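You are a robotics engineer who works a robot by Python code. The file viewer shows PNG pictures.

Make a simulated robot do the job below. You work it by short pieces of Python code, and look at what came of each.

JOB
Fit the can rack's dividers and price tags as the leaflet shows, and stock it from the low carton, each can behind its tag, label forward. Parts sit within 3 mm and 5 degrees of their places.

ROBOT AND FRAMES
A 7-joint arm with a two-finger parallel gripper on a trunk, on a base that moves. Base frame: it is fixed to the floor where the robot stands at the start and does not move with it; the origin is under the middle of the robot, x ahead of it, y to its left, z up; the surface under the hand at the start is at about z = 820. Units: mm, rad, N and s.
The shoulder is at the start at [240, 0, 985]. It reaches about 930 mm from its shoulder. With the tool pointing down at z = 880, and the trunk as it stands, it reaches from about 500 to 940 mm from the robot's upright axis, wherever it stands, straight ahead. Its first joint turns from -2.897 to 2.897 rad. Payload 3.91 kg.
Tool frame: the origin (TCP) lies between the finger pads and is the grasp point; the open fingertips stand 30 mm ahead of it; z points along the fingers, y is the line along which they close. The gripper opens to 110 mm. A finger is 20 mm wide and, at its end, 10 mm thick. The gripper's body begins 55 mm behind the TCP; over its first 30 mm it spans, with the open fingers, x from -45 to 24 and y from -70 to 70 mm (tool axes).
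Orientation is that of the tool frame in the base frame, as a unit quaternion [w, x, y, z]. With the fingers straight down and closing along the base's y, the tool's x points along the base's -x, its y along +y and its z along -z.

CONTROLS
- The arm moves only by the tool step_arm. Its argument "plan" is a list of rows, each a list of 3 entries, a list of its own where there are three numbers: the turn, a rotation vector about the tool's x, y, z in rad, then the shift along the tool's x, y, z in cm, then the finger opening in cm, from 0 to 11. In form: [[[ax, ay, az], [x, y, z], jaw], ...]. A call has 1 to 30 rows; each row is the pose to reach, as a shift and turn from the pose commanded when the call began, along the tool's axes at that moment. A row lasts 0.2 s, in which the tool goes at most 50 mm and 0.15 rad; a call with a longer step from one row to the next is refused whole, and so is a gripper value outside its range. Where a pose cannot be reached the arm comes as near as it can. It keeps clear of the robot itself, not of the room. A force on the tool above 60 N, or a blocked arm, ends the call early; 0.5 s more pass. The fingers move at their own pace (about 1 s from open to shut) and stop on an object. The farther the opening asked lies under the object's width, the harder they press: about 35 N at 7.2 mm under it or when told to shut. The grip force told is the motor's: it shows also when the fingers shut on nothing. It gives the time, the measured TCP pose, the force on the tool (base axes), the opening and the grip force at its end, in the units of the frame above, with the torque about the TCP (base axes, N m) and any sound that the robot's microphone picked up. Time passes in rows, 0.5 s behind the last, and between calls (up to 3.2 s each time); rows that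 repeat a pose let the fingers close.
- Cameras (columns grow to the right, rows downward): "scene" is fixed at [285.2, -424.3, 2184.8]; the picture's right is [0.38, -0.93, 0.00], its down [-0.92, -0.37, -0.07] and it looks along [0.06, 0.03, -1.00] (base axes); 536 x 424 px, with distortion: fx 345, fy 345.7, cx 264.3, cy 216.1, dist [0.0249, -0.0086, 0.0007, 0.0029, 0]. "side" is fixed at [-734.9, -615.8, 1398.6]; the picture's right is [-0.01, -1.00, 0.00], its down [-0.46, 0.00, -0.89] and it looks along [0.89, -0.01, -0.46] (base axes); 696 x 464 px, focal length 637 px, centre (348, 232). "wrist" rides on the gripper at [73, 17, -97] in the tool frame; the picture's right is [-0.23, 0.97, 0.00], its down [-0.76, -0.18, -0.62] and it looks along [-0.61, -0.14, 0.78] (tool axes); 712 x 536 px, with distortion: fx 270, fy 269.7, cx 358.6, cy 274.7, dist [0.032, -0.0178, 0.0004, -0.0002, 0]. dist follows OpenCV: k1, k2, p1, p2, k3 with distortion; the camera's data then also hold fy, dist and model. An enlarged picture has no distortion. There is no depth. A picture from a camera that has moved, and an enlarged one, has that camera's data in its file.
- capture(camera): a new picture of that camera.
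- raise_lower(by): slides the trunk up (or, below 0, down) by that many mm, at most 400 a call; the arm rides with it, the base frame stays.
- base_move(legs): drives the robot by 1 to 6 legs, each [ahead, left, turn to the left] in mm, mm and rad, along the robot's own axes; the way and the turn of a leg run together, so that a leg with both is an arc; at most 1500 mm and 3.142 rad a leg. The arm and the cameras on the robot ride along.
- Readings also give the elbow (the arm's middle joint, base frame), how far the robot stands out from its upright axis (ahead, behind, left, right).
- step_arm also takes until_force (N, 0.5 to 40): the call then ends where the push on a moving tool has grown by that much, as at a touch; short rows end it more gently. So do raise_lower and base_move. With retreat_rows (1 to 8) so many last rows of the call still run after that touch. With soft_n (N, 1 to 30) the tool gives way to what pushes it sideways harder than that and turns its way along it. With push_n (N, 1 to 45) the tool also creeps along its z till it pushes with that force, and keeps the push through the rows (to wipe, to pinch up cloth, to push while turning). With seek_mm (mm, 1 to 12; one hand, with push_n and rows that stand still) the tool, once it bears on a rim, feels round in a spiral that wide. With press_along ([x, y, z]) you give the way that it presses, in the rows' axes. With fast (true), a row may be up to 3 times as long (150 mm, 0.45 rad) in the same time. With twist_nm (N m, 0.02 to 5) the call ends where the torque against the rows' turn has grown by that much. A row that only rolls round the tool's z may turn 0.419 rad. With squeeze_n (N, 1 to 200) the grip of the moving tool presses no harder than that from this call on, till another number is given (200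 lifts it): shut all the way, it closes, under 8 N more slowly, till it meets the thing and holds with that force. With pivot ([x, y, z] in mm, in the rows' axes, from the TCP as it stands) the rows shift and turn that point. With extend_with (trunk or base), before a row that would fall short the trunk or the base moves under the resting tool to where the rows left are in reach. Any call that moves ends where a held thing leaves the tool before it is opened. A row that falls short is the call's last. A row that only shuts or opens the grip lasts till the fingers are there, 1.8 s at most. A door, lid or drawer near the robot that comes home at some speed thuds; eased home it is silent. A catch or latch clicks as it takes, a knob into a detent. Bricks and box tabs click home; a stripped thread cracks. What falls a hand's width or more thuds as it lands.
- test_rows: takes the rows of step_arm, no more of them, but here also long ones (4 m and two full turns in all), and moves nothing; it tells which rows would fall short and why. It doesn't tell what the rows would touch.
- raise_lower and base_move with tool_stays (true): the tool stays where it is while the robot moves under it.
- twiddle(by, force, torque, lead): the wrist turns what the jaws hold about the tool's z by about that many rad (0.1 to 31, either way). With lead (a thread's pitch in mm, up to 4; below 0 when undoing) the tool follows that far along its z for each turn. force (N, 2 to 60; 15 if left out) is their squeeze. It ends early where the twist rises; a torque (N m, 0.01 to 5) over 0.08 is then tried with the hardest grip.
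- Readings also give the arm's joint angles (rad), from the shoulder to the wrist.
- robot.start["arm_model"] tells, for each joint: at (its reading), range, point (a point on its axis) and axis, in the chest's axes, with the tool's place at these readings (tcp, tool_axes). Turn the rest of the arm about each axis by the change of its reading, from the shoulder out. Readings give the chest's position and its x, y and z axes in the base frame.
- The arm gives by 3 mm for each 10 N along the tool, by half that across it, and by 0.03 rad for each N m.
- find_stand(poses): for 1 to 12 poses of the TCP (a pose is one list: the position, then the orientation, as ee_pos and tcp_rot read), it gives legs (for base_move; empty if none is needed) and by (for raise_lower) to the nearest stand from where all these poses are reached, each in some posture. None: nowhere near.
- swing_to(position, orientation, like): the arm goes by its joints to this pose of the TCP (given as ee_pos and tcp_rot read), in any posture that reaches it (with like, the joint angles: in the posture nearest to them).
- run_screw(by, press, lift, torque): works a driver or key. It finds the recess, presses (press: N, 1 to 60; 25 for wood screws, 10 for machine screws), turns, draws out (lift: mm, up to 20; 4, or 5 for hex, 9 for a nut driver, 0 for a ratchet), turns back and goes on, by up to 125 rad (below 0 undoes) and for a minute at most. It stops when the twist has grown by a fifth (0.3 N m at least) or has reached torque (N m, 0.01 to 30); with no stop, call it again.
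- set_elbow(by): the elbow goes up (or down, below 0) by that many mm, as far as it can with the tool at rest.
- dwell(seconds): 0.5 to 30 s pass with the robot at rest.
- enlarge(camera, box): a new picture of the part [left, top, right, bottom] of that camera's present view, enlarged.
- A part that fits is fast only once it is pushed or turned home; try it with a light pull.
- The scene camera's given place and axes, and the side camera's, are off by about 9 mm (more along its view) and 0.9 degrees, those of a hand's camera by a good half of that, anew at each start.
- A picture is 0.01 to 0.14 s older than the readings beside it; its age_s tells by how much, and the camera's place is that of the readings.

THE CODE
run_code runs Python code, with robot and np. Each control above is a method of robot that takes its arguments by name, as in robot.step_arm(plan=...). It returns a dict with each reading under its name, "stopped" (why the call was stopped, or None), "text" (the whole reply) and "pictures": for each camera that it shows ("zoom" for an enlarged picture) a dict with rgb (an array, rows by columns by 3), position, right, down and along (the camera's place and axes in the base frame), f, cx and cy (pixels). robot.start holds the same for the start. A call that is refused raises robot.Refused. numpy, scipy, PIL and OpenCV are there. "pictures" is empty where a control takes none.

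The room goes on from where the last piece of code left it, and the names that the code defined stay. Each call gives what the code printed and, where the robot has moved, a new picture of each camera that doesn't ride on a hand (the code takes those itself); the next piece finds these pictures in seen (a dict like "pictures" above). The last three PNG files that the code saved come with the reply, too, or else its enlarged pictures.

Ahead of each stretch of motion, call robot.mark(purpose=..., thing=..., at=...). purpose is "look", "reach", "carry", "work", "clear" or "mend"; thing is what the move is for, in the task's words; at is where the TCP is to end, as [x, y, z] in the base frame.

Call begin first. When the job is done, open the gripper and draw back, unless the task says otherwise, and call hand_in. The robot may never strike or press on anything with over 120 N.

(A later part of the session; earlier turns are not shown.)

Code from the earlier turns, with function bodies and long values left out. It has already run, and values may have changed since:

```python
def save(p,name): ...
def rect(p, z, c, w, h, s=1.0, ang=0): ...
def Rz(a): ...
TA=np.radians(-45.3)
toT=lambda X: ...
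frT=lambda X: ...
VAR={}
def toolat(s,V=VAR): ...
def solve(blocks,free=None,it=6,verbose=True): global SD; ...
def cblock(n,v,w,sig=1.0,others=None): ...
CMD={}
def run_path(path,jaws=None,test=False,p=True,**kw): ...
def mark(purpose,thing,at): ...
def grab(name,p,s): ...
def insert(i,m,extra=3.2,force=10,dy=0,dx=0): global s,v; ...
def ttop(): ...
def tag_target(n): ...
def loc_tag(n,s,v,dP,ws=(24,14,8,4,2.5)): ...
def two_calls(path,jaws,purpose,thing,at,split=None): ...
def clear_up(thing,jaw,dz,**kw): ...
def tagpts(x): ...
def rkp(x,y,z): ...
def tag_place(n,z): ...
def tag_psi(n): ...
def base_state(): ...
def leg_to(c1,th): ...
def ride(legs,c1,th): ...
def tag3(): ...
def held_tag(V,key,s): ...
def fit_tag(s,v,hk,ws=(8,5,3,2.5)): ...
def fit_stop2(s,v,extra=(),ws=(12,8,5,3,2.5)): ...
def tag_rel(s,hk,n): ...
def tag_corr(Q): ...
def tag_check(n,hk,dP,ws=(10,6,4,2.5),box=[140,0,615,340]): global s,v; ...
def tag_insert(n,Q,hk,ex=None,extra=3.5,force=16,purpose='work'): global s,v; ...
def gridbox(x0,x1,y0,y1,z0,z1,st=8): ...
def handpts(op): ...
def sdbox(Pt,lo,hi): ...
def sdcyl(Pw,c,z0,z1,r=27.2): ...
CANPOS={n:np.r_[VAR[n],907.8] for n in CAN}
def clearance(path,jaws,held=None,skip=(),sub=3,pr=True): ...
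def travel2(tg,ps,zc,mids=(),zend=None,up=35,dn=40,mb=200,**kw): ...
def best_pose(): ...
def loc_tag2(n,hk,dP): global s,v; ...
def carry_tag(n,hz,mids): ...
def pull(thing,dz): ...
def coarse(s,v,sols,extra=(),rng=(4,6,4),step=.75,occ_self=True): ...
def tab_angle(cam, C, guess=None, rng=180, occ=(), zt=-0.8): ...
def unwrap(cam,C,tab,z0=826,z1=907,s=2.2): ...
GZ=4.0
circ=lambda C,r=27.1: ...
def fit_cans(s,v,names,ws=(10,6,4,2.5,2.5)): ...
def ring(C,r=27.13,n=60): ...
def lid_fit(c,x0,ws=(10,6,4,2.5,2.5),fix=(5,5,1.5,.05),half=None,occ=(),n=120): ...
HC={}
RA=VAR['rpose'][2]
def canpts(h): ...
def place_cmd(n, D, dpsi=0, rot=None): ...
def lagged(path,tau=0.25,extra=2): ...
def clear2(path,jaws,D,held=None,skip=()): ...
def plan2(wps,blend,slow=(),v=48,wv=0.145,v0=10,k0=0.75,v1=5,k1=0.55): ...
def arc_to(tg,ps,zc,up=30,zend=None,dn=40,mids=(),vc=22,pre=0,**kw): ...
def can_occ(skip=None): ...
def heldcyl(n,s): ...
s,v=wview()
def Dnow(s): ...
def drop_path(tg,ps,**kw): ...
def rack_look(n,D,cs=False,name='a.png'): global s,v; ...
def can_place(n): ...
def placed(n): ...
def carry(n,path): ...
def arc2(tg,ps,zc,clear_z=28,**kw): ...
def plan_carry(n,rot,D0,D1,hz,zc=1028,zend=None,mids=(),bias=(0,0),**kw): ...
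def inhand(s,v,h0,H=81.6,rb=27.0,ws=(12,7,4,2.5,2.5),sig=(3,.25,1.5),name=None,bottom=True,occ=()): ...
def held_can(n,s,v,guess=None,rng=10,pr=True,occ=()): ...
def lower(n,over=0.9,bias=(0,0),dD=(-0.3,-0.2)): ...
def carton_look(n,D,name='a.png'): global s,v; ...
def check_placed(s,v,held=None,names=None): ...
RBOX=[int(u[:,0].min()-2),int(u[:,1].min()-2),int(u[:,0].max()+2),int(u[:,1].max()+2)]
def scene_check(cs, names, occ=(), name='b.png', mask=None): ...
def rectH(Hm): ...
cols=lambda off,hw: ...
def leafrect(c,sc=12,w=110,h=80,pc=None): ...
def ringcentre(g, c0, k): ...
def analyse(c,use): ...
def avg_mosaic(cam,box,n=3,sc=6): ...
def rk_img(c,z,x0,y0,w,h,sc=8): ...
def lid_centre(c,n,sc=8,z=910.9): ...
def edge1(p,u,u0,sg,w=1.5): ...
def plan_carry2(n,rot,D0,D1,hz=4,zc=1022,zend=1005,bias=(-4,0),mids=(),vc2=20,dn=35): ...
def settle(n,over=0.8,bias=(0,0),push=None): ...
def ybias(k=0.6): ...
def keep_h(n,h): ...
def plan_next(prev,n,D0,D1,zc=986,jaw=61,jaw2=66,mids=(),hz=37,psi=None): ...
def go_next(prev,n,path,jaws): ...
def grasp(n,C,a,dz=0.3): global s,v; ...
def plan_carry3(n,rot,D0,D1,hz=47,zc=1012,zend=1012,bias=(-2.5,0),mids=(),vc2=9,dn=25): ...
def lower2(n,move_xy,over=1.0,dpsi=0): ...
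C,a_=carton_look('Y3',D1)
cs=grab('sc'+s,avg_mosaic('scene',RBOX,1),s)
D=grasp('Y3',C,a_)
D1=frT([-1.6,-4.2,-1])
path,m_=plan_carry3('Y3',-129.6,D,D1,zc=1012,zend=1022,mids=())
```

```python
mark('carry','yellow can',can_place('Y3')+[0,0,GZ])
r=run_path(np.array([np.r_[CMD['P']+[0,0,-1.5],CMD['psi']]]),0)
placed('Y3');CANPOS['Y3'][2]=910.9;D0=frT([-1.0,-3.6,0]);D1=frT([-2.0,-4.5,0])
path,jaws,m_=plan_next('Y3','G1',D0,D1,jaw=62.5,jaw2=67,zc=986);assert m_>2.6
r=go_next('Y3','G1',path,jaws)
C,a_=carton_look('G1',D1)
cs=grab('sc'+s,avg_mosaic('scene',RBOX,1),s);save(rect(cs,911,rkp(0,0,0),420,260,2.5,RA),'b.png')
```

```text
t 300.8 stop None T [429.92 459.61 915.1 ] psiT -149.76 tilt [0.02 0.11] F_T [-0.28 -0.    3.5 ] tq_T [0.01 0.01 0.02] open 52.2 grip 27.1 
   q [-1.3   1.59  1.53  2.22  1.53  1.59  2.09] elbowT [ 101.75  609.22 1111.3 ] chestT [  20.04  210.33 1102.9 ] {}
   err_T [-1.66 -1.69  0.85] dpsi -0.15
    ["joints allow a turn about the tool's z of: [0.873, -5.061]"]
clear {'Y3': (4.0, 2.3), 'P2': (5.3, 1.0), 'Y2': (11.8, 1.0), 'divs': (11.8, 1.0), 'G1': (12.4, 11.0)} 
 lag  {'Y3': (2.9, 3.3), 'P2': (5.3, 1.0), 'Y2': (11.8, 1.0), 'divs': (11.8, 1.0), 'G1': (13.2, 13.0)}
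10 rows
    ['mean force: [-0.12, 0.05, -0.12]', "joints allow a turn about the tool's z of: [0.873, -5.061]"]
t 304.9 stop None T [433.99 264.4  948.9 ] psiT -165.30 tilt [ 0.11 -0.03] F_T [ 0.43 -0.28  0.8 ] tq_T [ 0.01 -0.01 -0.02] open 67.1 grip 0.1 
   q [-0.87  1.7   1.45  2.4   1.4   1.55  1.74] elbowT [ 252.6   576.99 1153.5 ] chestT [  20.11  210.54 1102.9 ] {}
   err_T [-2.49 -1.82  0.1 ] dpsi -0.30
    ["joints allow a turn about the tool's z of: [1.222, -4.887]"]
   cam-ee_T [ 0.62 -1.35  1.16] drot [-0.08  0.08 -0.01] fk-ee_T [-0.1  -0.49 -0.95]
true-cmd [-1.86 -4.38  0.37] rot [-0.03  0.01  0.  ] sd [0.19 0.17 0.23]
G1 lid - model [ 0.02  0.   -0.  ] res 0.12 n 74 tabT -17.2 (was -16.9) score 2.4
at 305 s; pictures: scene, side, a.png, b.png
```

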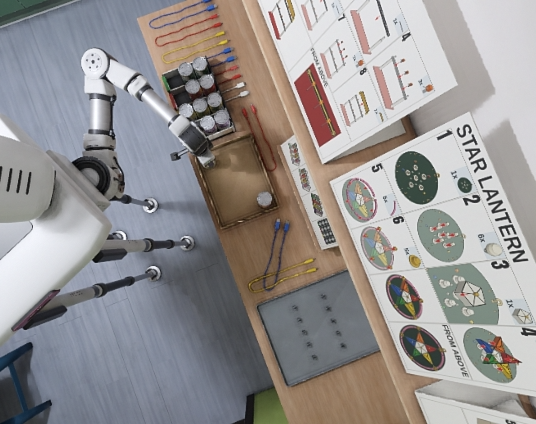

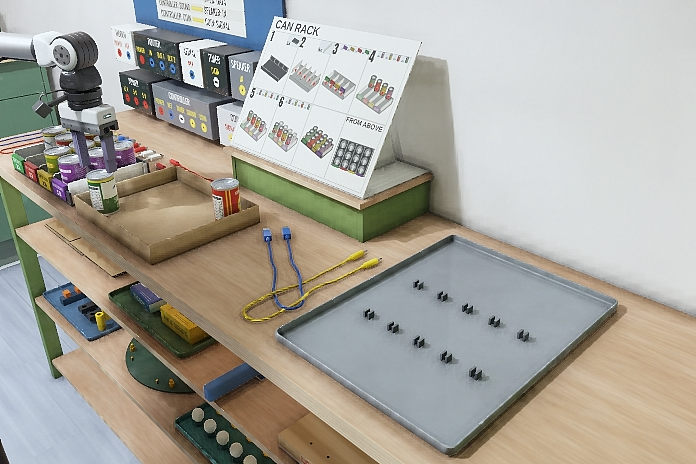

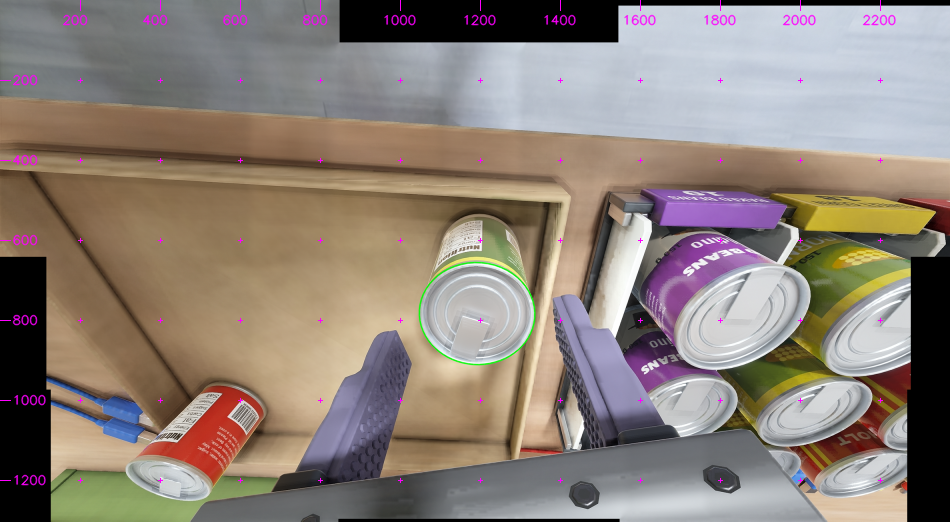

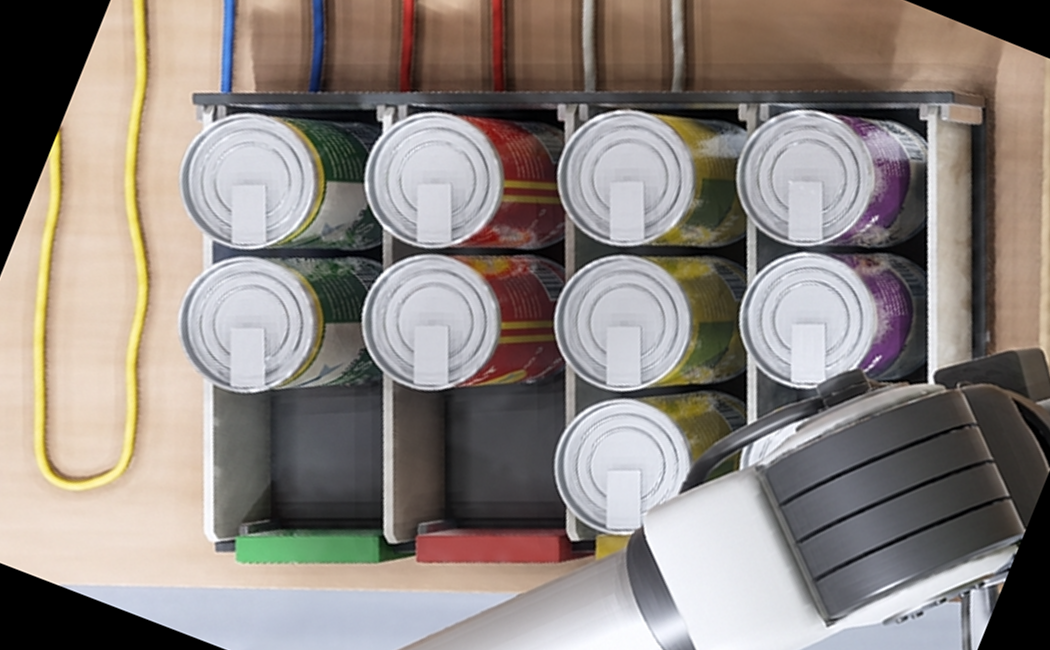

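```python
scene_check(cs,['G3','R1','Y1','P3','G2','R2','Y2','P1','Y3'],mask=lambda p:(p[:,0]>-10)|(p[:,1]>10),name='b.png');
D=grasp('G1',C,a_)
D1=frT([-1.0,-4.5,-1.5])
path,m_=plan_carry3('G1',197,D,D1,zc=1016,zend=1012)
print(np.c_[toT(path[:,:3]),np.degrees(path[:,3]-TA)])
```

```text
rack shift in this view [ 0.36 -0.57  0.23] n 630 res 0.39
   G3 off far [-2.01 -1.36] all [-1.88 -1.34] res 0.31 0.34 tab 0.5 score 2.5
   R1 off far [-1.68  0.47] all [-1.72  0.47] res 0.05 0.10 tab -0.0 score 2.6
   Y1 off far [-0.98 -2.08] all [-1.01 -2.05] res 0.06 0.10 tab 0.7 score 2.7
   P3 off far [-1.08  0.76] all [-1.06  0.67] res 0.05 0.09 tab -0.2 score 2.6
   G2 off far [-0.8  -0.81] all [-0.84 -0.71] res 0.31 0.42 tab 0.6 score 2.7
   R2 off far [0.09 1.71] all [0.07 1.73] res 0.05 0.08 tab -0.2 score 2.7
   Y2 off far [-0.37 -0.75] all [-0.39 -0.72] res 0.04 0.05 tab -0.0 score 2.6
   P1 off far [ 0.56 -0.31] all [ 0.53 -0.28] res 0.05 0.09 tab -0.5 score 2.5
   Y3 off far [ 0.72 -0.77] all [ 0.72 -0.61] res 0.05 0.11 tab -0.3 score 2.6
clear {'G1': (6.3, 4.0), 'divs': (39.3, 4.0), 'P2': (43.6, 4.0), 'P1': (59.1, 4.0), 'P3': (88.5, 4.0)} 
 lag  {'G1': (6.3, 6.0), 'divs': (39.7, 6.0), 'P2': (43.7, 6.0), 'P1': (60.7, 6.0), 'P3': (89.5, 6.0)}
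t 307.0 stop None T [433.79 261.92 910.9 ] psiT -165.30 tilt [0.14 0.08] F_T [-0.35 -0.07 -0.5 ] tq_T [-0.06 -0.01 -0.02] open 52.2 grip 27.1 
   q [-0.86  1.66  1.56  2.41  1.5   1.51  1.73] elbowT [ 258.26  575.88 1135.4 ] chestT [  20.18  210.47 1102.8 ] {}
   err_T [-2.56 -4.18 -0.23] dpsi -0.30
    ["joints allow a turn about the tool's z of: [1.222, -4.712]"]
   cam-ee_T [ 0.08 -0.17  0.42] drot [0.   0.02 0.03] fk-ee_T [ 0.06  0.87 -0.83]
G1 in hand [0.42 0.27 2.52] res 0.26 n [50, 40] tab-psi 148.4 tabT -16.9 score 3.3 [-0.28  6.92  1.35]
27 rows to [427.47 611.81 962.18] psiT 31.7 v 19.5
clear {'G2': (7.5, 27.0), 'divs': (9.8, 27.0), 'Y3': (18.1, 18.0), 'P2': (18.9, 14.3), 'Y2': (19.8, 15.3)} 
 lag  {'G2': (7.6, 29.0), 'divs': (11.0, 29.0), 'Y3': (18.0, 19.3), 'P2': (18.7, 9.7), 'R2': (19.6, 21.0)}
clear {'G2': (6.6, 27.0), 'divs': (8.9, 27.0), 'Y3': (16.2, 18.0), 'P2': (17.0, 14.0), 'Y2': (17.7, 15.3)} 
 lag  {'G2': (6.7, 29.0), 'divs': (9.7, 29.0), 'Y3': (16.2, 19.3), 'P2': (16.9, 9.7), 'R2': (17.5, 20.7)}
[[ 436.35  266.1   925.53 -165.  ]
 [ 436.35  266.1   944.63 -165.  ]
 [ 436.35  266.1   963.73 -159.2 ]
 [ 436.35  266.1   982.83 -150.92]
 [ 436.24  269.36 1001.23 -142.64]
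 [ 435.69  285.35 1011.07 -134.35]
 [ 435.05  304.08 1014.52 -126.07]
 [ 434.39  323.15 1015.32 -117.79]
 [ 433.74  342.23 1015.12 -109.5 ]
 [ 433.08  361.32 1014.9  -101.22]
 [ 432.42  380.41 1014.68  -92.94]
 [ 431.77  399.49 1014.46  -84.65]
 [ 431.11  418.58 1014.24  -76.37]
 [ 430.46  437.67 1014.01  -68.09]
 [ 429.8   456.75 1013.79  -59.81]
 [ 429.15  475.84 1013.57  -51.52]
 [ 428.49  494.92 1013.35  -43.24]
 [ 427.83  514.01 1013.13  -34.96]
 [ 427.18  533.1  1012.91  -26.67]
 [ 426.53  552.18 1012.54  -18.39]
 [ 425.99  569.97 1011.19  -10.11]
 [ 425.69  581.43 1009.45   -1.82]
 [ 425.48  592.23 1006.68    6.46]
 [ 425.47  607.28  998.15   14.74]
 [ 426.35  611.81  980.8    23.03]
 [ 427.07  611.81  968.83   29.24]
 [ 427.47  611.81  962.18   31.72]]
at 307 s; pictures: scene, side, b.png, a.png
```

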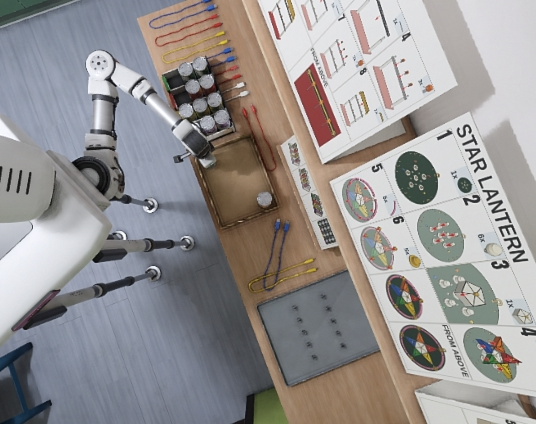

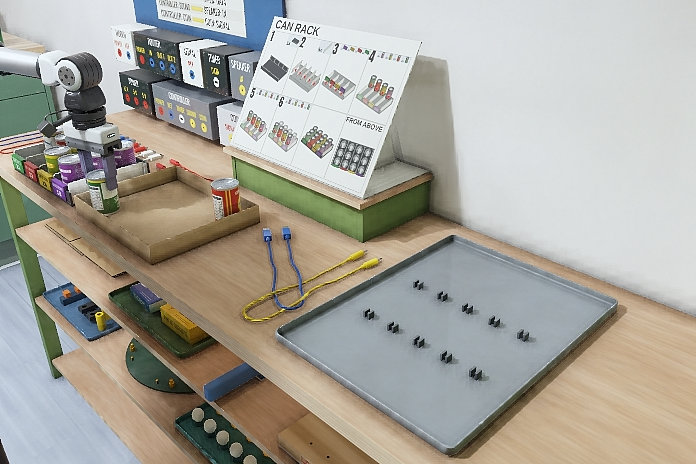

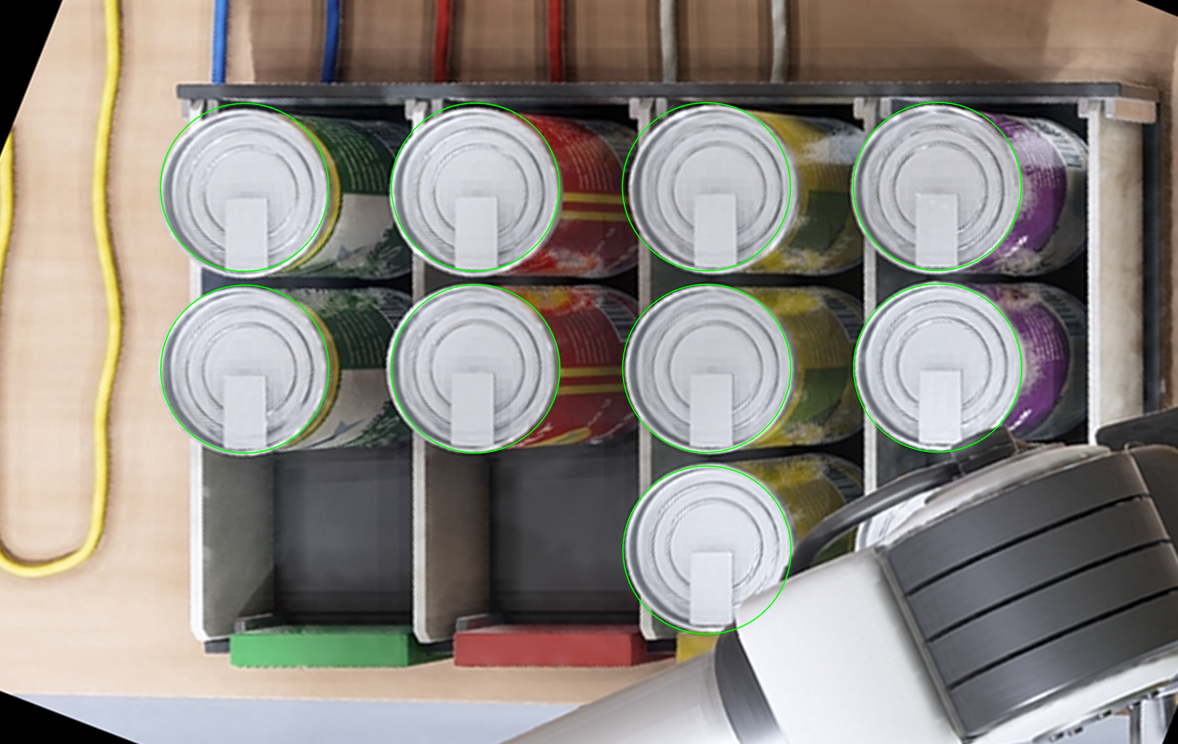

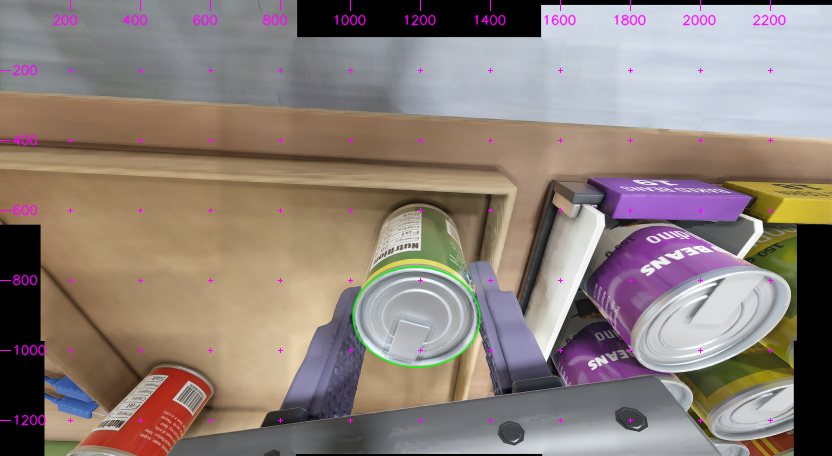

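```python
CANPOS['Y3']=can_place('Y3')+Rz(RA)@[.7,-.6,-.2];CANPOS['P3']=can_place('P3')+Rz(RA)@[-1.1,.7,-.2]
r=carry('G1',path)
rack_look('G1',D1,cs=True,name='b.png');check_placed(s,v,'G1',['G2','R2','Y3','Y2'])
```

```text
t 312.8 stop None T [424.05 608.78 961.  ] psiT 31.52 tilt [-0.25 -0.2 ] F_T [-0.71  0.28 -1.2 ] tq_T [-0.01 -0.01 -0.04] open 52.2 grip 27.3 
   q [-1.41  1.88  1.63  1.88  1.29  1.42 -0.59] elbowT [  65.65  589.09 1210.9 ] chestT [  19.69  209.13 1100.6 ] {}
   err_T [-3.42 -3.03 -1.18] dpsi -0.20
    ["joints allow a turn about the tool's z of: [3.491, -1.396]"]
   cam-ee_T [ 2.5  -1.59 -0.75] drot [ 0.03 -0.04 -0.16] fk-ee_T [ 0.96 -1.16 -2.24]
G1 in hand [0.23 0.12 2.67] res 0.28 n [50, 39] tab-psi 148.1 tabT 179.6 score 2.9 [0.   6.77 0.83]
coarse [ 2.58  0.   -1.   -1.    2.55  0.   -1.    0.  ] n 385
true-cmd [-0.78 -5.34 -2.72] rot [-0.05  0.01 -0.08] sd [0.22 0.25 0.22]
can - place (rack axes) [-2.52 -0.83 45.63] tab err -0.5
   G2 off [-0.4   0.68] res 0.08 n 120 tab 0.3 score 4.1
   R2 off [0.7  1.67] res 0.12 n 71 tab -0.4 score 4.2
   Y3 off [ 1.87 -1.13] res 0.11 n 61 tab -0.1 score 3.8
   Y2 off [ 0.55 -0.88] res 0.16 n 66 tab -0.0 score 4.1
at 313 s; pictures: scene, side, b.png
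```

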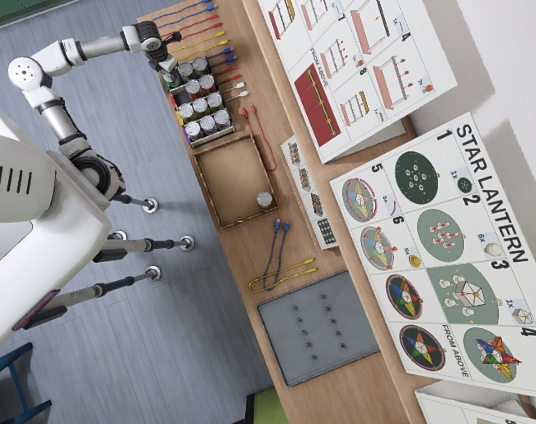

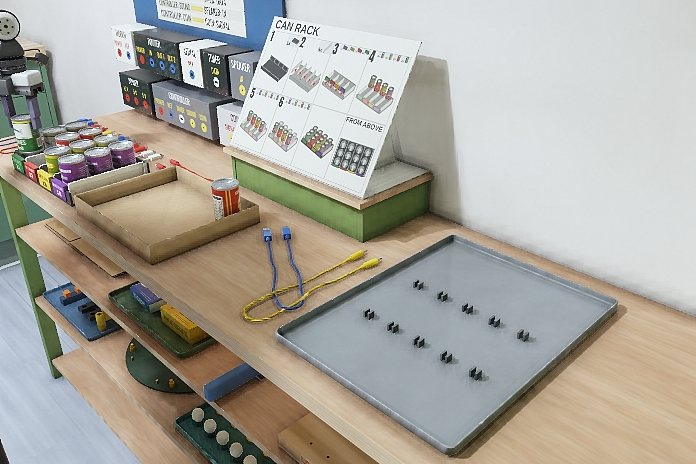

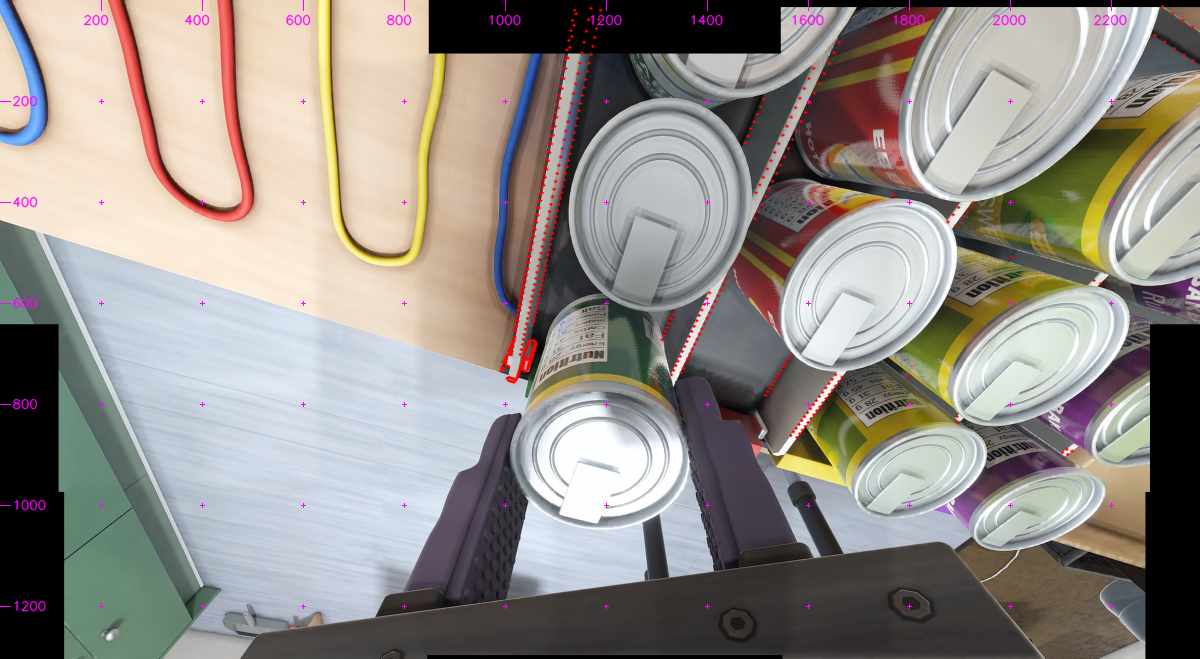

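```python
r=lower2('G1',(3.1,1.1),over=2.2,dpsi=0.3);check_placed(s,v,'G1',['G2','R2','Y3'])
```

```text
[[  2.93   1.04  -3.94]
 [  3.1    1.1  -13.7 ]
 [  3.1    1.1  -28.51]
 [  3.1    1.1  -38.32]
 [  3.1    1.1  -44.25]
 [  3.1    1.1  -47.83]]
t 314.3 stop None T [429.14 609.66 914.  ] psiT 31.97 tilt [-0.03 -0.23] F_T [-0.56 -0.14  0.6 ] tq_T [0.05 0.02 0.02] open 52.2 grip 26.9 
   q [-1.38  1.83  1.72  1.88  1.36  1.36 -0.62] elbowT [  73.88  595.99 1190.7 ] chestT [  19.48  208.91 1100.8 ] {}
   err_T [-1.43 -3.26 -0.35] dpsi -0.05
    ["joints allow a turn about the tool's z of: [3.491, -2.443]"]
   cam-ee_T [ 0.42 -0.55  2.08] drot [-0.06  0.03 -0.  ] fk-ee_T [-0.68 -1.01 -0.9 ]
G1 in hand [0.04 0.15 2.86] res 0.18 n [50, 9] tab-psi 148.4 tabT -179.7 score 3.1 [-0.13  6.72  0.87]
true-cmd [-0.7  -5.14 -2.3 ] rot [-0.05  0.05 -0.13] sd [0.29 0.37 0.37]
can - place (rack axes) [ 0.49  0.36 -1.98] tab err 0.1
can - place with the hover grip [ 0.96 -0.03 -1.78]
   G2 off [-0.22  1.2 ] res 0.10 n 115 tab 0.1 score 4.4
   R2 off [0.18 1.15] res 0.49 n 32 tab -0.6 score 4.3
at 314 s; pictures: scene, side, a.png
```

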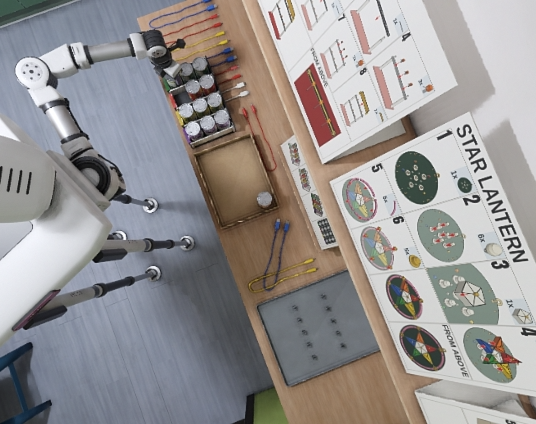

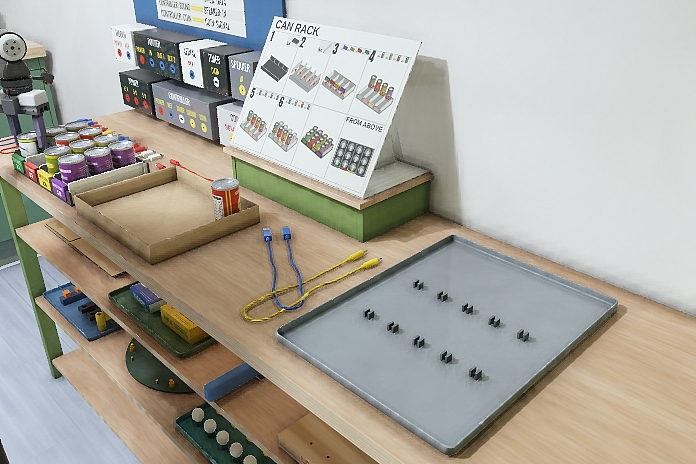

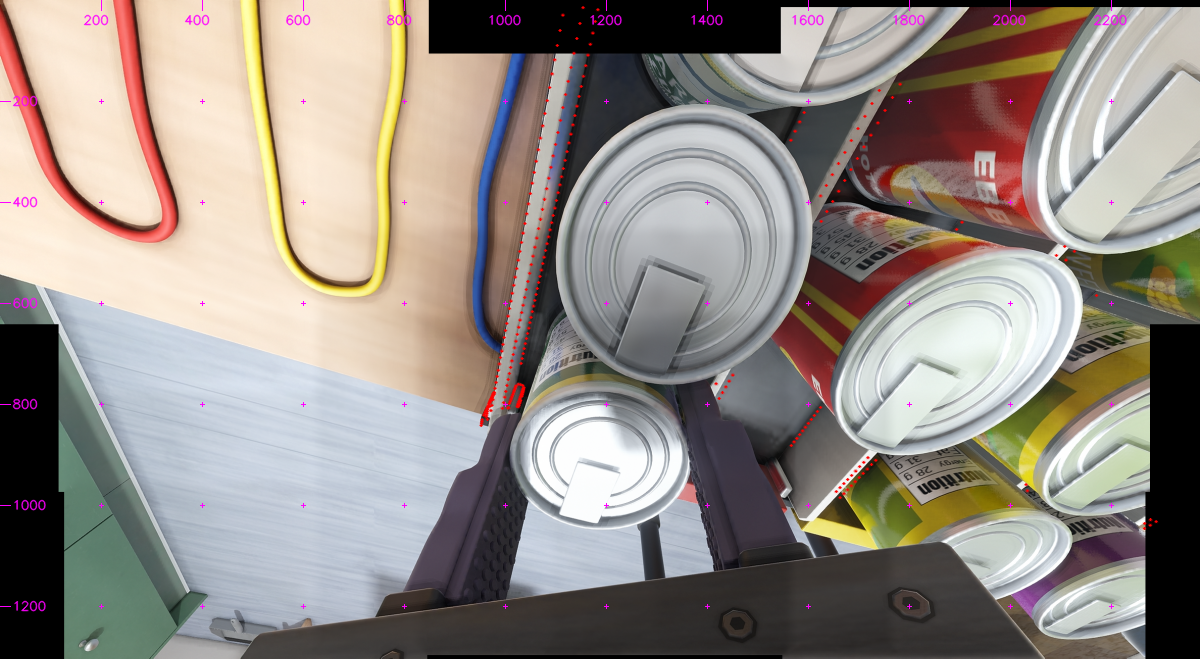

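```python
KNOWN=dict(G3=(-1.8,-.5),R1=(-1.6,.4),Y1=(-1,-1.9),P3=(-1.1,.7),G2=(-.6,.1),R2=(.1,1.6),Y2=(-.3,-.7),P1=(.6,-.1),P2=(-.8,-.1),Y3=(.7,-.6))
for m,p in KNOWN.items(): CANPOS[m]=can_place(m)+Rz(RA)@[*p,-.25];VAR[m][:]=CANPOS[m][:2]
def fit_on_lids(n,names):
    z_=VAR['cdim'][1];VAR['cdim'][1]=910.9
    try:
        for w in(10,6,4,2.5,2.5): solve([b for b in [cblock(m,v,w) for m in names] if b],free=['s_'+s],it=3,verbose=False)
    finally: VAR['cdim'][1]=z_
    print('true-cmd',toT(toolat(s)[0]-CMD['P']));keep_h(n,HC[n]['h'])
fit_on_lids('G1',['G2','R2','R1','G3','Y3','Y2'])
```

```text
true-cmd [-0.71 -5.78 -0.18]
can - place with the hover grip [ 0.94 -0.66  0.33]
at 314 s; pictures: none, as the robot has not moved
```

```python
placed('G1');CANPOS['G1'][2]=910.9;D0=Dnow(s)[0];D1=frT([-2.4,-4.4,2.2])
path,jaws,m_=plan_next('G1','R3',D0,D1,jaw=63,jaw2=68,zc=988);assert m_>2.6
r=go_next('G1','R3',path,jaws)
C,a_=carton_look('R3',D1)
cs=grab('sc'+s,avg_mosaic('scene',RBOX,1),s);save(rect(cs,911,rkp(0,0,0),420,260,2.5,RA),'b.png')
```

```text
clear {'G1': (4.2, 2.3), 'R3': (10.2, 20.0), 'G2': (10.9, 1.0), 'divs': (11.7, 1.0), 'R2': (17.7, 1.0)} 
 lag  {'G1': (3.5, 3.3), 'G2': (10.9, 1.0), 'divs': (11.7, 1.0), 'R3': (11.9, 22.0), 'R2': (17.7, 1.0)}
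19 rows
    ['mean force: [-0.18, 0.01, 1.42]', "joints allow a turn about the tool's z of: [3.491, -2.443]"]
t 319.3 stop None T [581.14  35.36 947.7 ] psiT -0.34 tilt [-0.17  0.19] F_T [ 0.78 -0.49  0.5 ] tq_T [0. 0. 0.] open 68.5 grip 0.1 
   q [-0.05  1.83  1.66  1.75  1.33  1.44 -1.26] elbowT [ 442.07  367.54 1194.3 ] chestT [  20.76  209.06 1102.2 ] {}
   err_T [-2.93 -3.87  1.1 ] dpsi -0.34
    ["joints allow a turn about the tool's z of: [4.189, -1.745]"]
   cam-ee_T [ 0.28 -0.97  1.4 ] drot [-0.13  0.05  0.08] fk-ee_T [ 1.16 -1.55  0.19]
true-cmd [-1.43 -5.56  3.97] rot [-0.05  0.01  0.  ] sd [0.14 0.19 0.22]
R3 lid - model [0.36 0.39 0.  ] res 0.04 n 74 tabT -31.2 (was -31.0) score 2.1
at 319 s; pictures: scene, side, a.png, b.png
```

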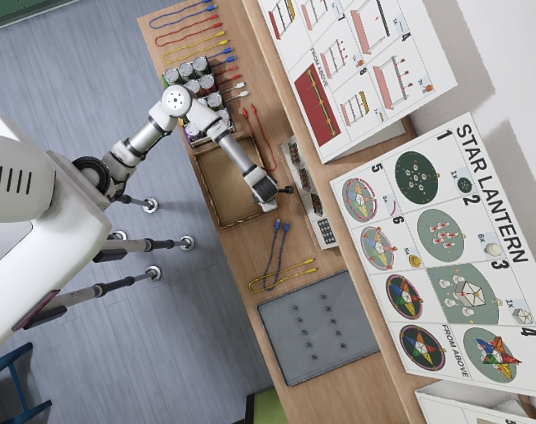

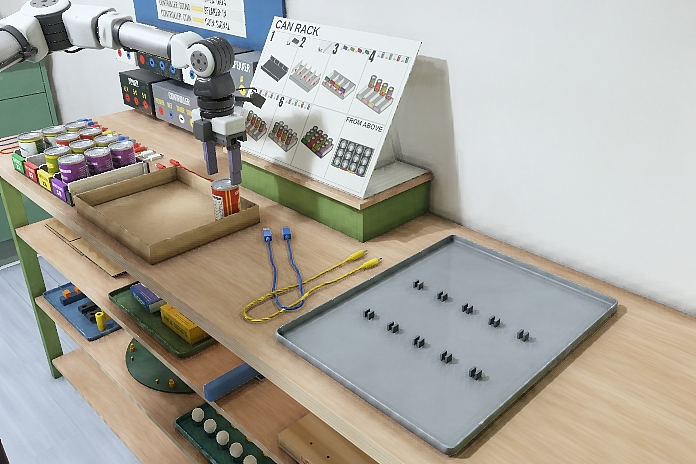

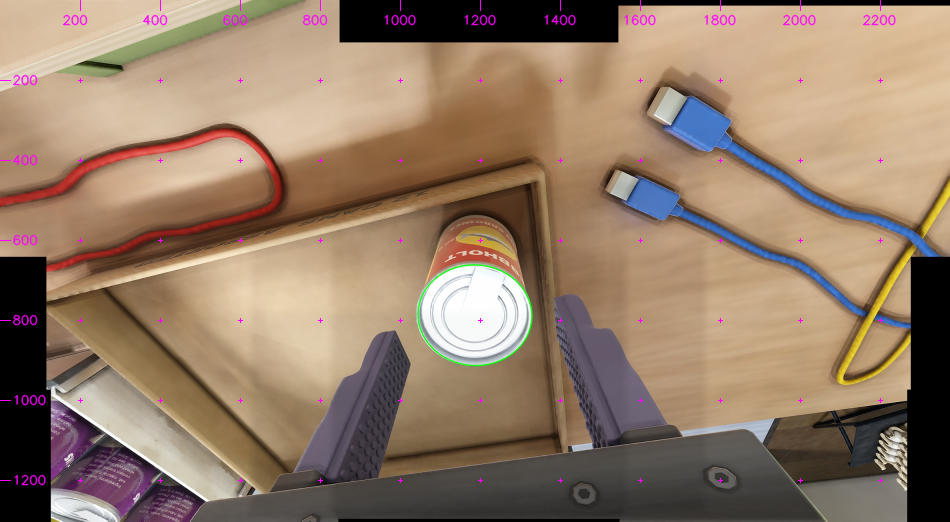

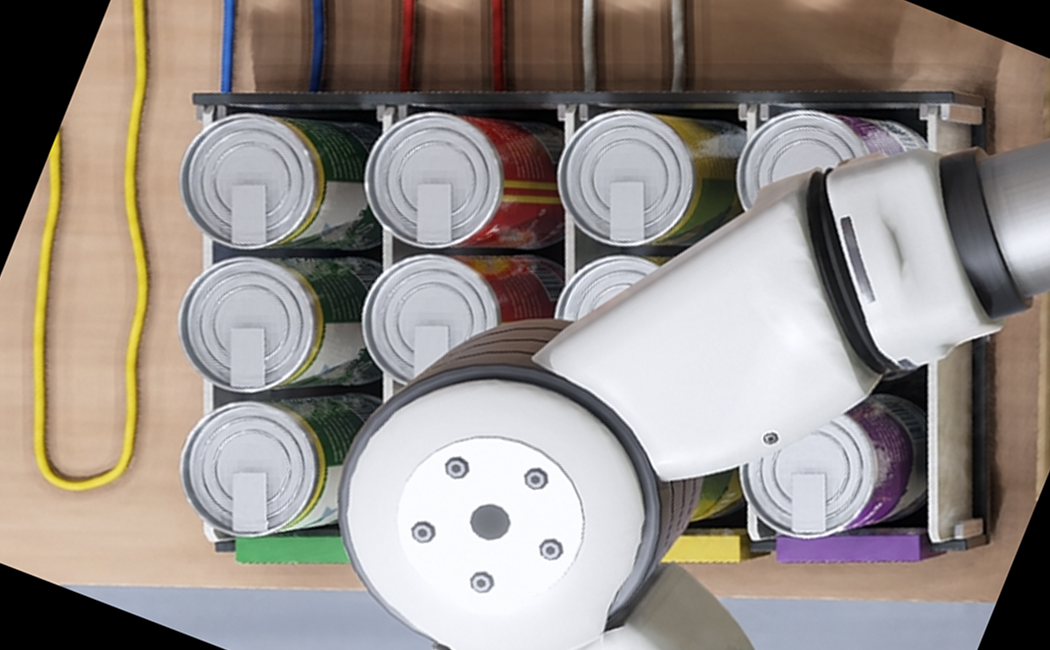

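```python
C,a_=carton_look('R3',frT([-2.2,-4.9,2.2]),name=None)
D=grasp('R3',C,a_,dz=-0.7)
D1=frT([-1.0,-4.6,-2.3])
path,m_=plan_carry3('R3',-149,D,D1,zc=1010,zend=1024)
print(np.c_[toT(path[:,:3]),np.degrees(path[:,3]-TA)])
```

```text
cam-ee_T [ 0.28 -0.97  1.4 ] drot [-0.13  0.05  0.08] fk-ee_T [ 1.16 -1.55  0.19]
true-cmd [-2.95 -5.63  1.8 ] rot [-0.01  0.01 -0.  ] sd [0.13 0.17 0.19]
R3 lid - model [-0.01  0.   -0.  ] res 0.04 n 74 tabT -31.2 (was -31.0) score 2.1
clear {'R3': (6.6, 1.0), 'leaflet': (46.5, 4.0), 'riser': (80.5, 4.0), 'wall': (207.3, 2.0), 'divs': (257.3, 4.0)} 
 lag  {'R3': (6.4, 2.0), 'leaflet': (47.3, 6.0), 'riser': (82.1, 6.0), 'wall': (207.3, 6.0), 'divs': (257.9, 6.0)}
t 321.3 stop None T [581.7   36.07 912.2 ] psiT -0.24 tilt [-0.17  0.19] F_T [-0.35 -0.92  0.7 ] tq_T [ 0.02  0.01 -0.01] open 52.4 grip 19.7 
   q [-0.05  1.79  1.72  1.76  1.38  1.39 -1.28] elbowT [ 444.05  367.55 1173.5 ] chestT [  20.76  209.06 1102.2 ] {}
   err_T [-2.91 -4.39  1.5 ] dpsi -0.24
    ["joints allow a turn about the tool's z of: [4.189, -1.745]"]
   cam-ee_T [ 1.03 -0.28  0.87] drot [-0.1   0.11 -0.04] fk-ee_T [ 0.02 -0.32 -1.  ]
R3 in hand [0.64 0.16 3.89] res 0.23 n [50, 40] tab-psi -31.6 tabT -31.9 score 2.1 [0.66 6.87 2.17]
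21 rows to [428.74 537.59 964.34] psiT -148.9 v 48.0
clear {'R2': (8.9, 21.0), 'divs': (10.5, 21.0), 'Y3': (19.5, 18.3), 'G1': (21.4, 21.0), 'P1': (23.3, 10.3)} 
 lag  {'R2': (8.9, 22.7), 'divs': (12.2, 23.0), 'Y3': (12.8, 19.3), 'G1': (21.8, 23.0), 'P1': (23.4, 11.7)}
clear {'R2': (6.9, 21.0), 'divs': (8.9, 21.0), 'Y3': (17.1, 17.3), 'P1': (19.2, 10.3), 'P2': (20.1, 11.0)} 
 lag  {'R2': (6.9, 22.7), 'divs': (9.9, 23.0), 'Y3': (11.3, 18.7), 'P1': (19.3, 11.7), 'P2': (20.2, 12.3)}
[[ 584.61   40.45  925.42    0.  ]
 [ 584.61   40.45  956.39    0.  ]
 [ 584.29   41.46  991.19   -5.87]
 [ 578.55   59.42 1006.03  -14.26]
 [ 567.29   94.66 1011.5   -22.65]
 [ 552.8   139.99 1012.8   -31.04]
 [ 538.32  185.32 1014.08  -39.43]
 [ 523.83  230.65 1015.36  -47.82]
 [ 509.35  275.98 1016.63  -56.21]
 [ 494.86  321.31 1017.91  -64.59]
 [ 480.37  366.64 1019.19  -72.98]
 [ 465.89  411.96 1020.46  -81.37]
 [ 452.22  454.73 1021.67  -89.76]
 [ 443.31  482.66 1022.23  -98.15]
 [ 437.93  499.67 1021.42 -106.54]
 [ 434.71  510.03 1020.03 -114.93]
 [ 431.23  521.42 1017.1  -123.32]
 [ 427.07  536.39 1005.22 -131.71]
 [ 427.78  537.59  983.38 -140.09]
 [ 428.4   537.59  971.11 -146.39]
 [ 428.74  537.59  964.34 -148.9 ]]
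at 321 s; pictures: scene, side, a.png
```

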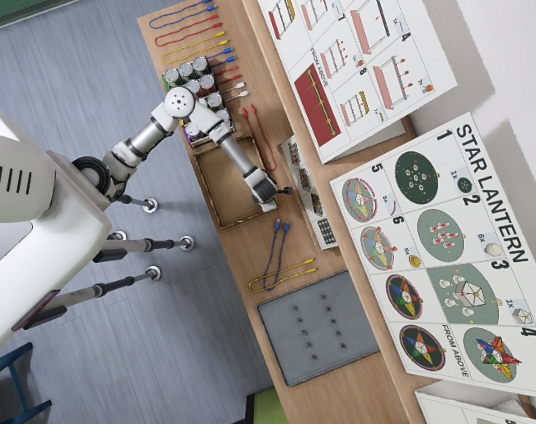

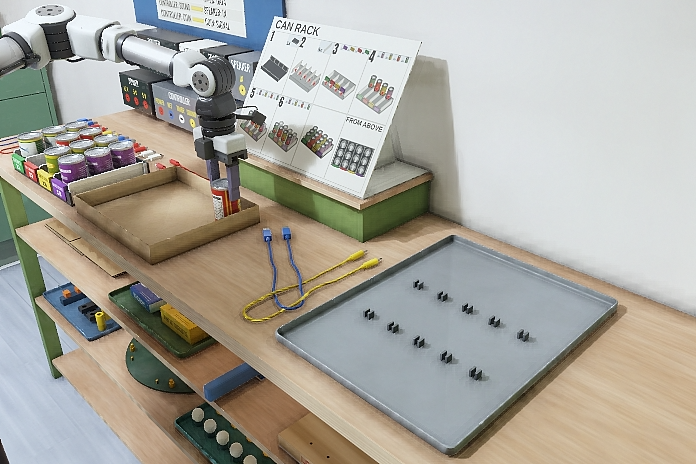

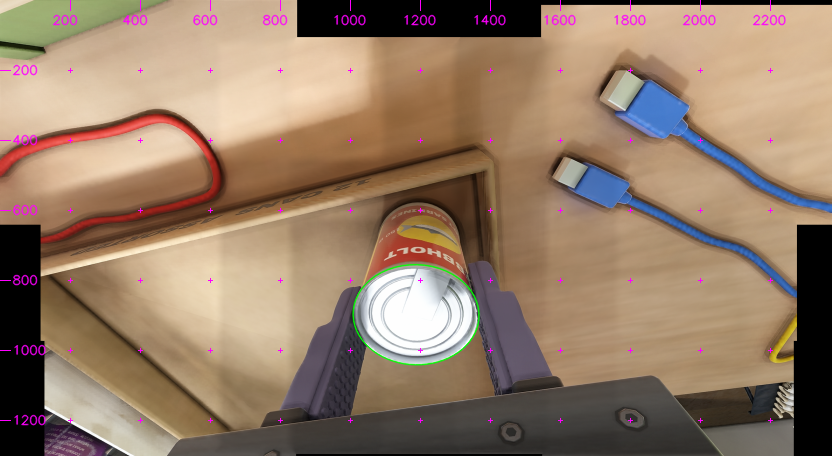

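```python
r=carry('R3',path)
rack_look('R3',D1,cs=True,name='b.png');check_placed(s,v,'R3',['Y3','P2','Y2','R2','G1','P1'])
```

```text
t 326.0 stop None T [427.2  534.48 963.6 ] psiT -149.18 tilt [ 0.23 -0.03] F_T [ 0.14 -0.14 -1.8 ] tq_T [-0.01 -0.01  0.01] open 52.3 grip 27.8 
   q [-1.38  1.64  1.44  2.07  1.44  1.65  2.3 ] elbowT [  71.63  608.5  1137.4 ] chestT [  19.13  208.56 1104.8 ] {}
   err_T [-1.54 -3.11 -0.74] dpsi -0.28
    ["joints allow a turn about the tool's z of: [0.698, -4.538]"]
   cam-ee_T [-0.81 -1.04  0.62] drot [ 0.17  0.07 -0.04] fk-ee_T [-1.7  -2.2  -0.93]
R3 in hand [0.71 0.21 3.78] res 0.28 n [47, 40] tab-psi -30.5 tabT -179.7 score 2.9 [0.17 6.84 1.85]
coarse [ 2.57  0.   -2.   -1.    2.52  0.   -2.    0.  ] n 318
true-cmd [-1.1  -6.08 -2.44] rot [-0.02  0.01 -0.16] sd [0.16 0.16 0.17]
can - place (rack axes) [-2.68 -1.49 46.97] tab err 0.0
   Y3 off [ 1.05 -0.75] res 0.09 n 71 tab -0.5 score 3.2
   P2 off [-0.42 -0.11] res 0.20 n 66 tab -0.1 score 3.6
   Y2 off [-0.21 -0.76] res 0.10 n 45 tab 0.1 score 2.2
   R2 off [0.25 1.35] res 0.05 n 33 tab -6.6 score 0.9
   G1 off [ 0.33 -0.62] res 0.03 n 32 tab 0.3 score 3.6
   P1 off [ 0.85 -0.19] res 0.16 n 66 tab -0.8 score 2.9
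at 326 s; pictures: scene, side, b.png
```

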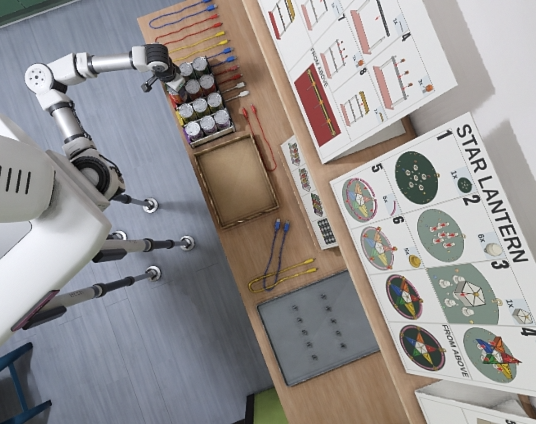

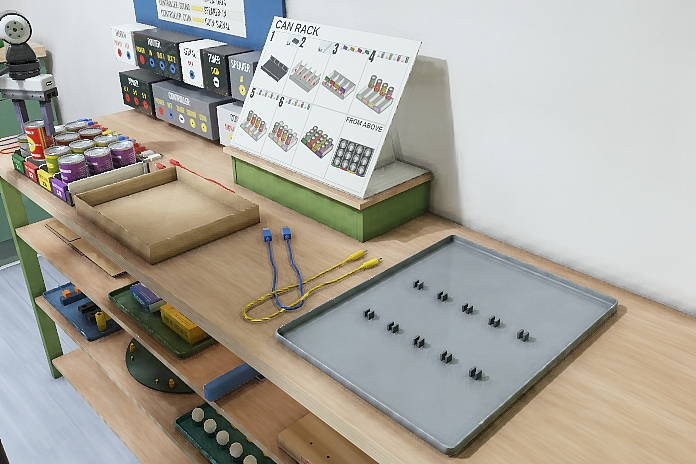

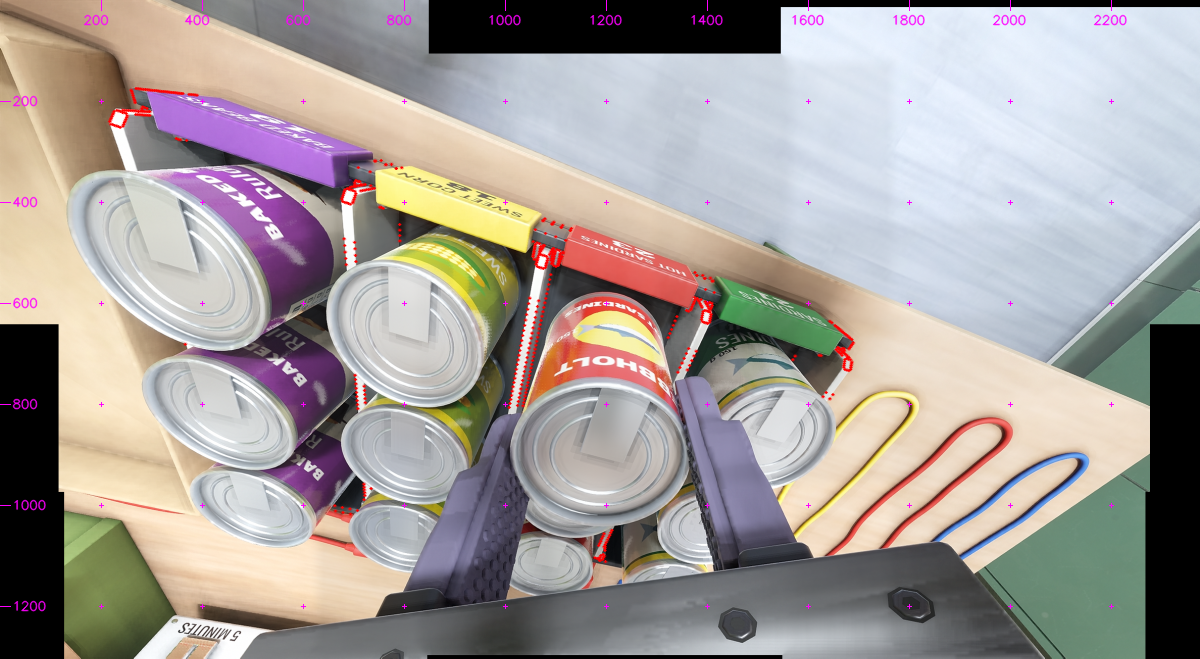

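```python
r=lower2('R3',(3.0,1.0),over=2.6,dpsi=0);check_placed(s,v,'R3',['Y3','P2','Y2'])
```

```text
[[  2.87   0.96  -4.13]
 [  3.     1.   -14.22]
 [  3.     1.   -29.64]
 [  3.     1.   -39.82]
 [  3.     1.   -45.92]
 [  3.     1.   -49.57]]
t 327.5 stop None T [429.67 535.13 915.6 ] psiT -149.06 tilt [0.24 0.09] F_T [-0.35 -1.2   2.3 ] tq_T [-0.03  0.1   0.02] open 52.3 grip 27.7 
   q [-1.38  1.59  1.54  2.07  1.54  1.59  2.3 ] elbowT [  74.88  608.94 1112.7 ] chestT [  18.99  208.42 1105.  ] {}
   err_T [-2.07 -3.47  0.83] dpsi -0.16
    ["joints allow a turn about the tool's z of: [0.698, -5.236]"]
   cam-ee_T [ 0.49 -0.43  1.18] drot [0.13 0.   0.05] fk-ee_T [-0.46 -1.42  0.01]
R3 in hand [0.45 0.08 4.  ] res 0.11 n [50, 13] tab-psi -30.4 tabT -179.4 score 2.9 [0.13 6.86 2.  ]
true-cmd [-0.72 -5.54 -0.76] rot [-0.02 -0.06 -0.04] sd [0.12 0.11 0.19]
can - place (rack axes) [ 0.99  0.08 -1.15] tab err 0.3
can - place with the hover grip [ 0.38  0.56 -0.93]
   Y3 off [ 0.72 -0.34] res 0.21 n 71 tab -0.5 score 3.3
   Y2 off [-0.89 -0.12] res 0.16 n 41 tab -0.5 score 2.8
at 328 s; pictures: scene, side, a.png
```

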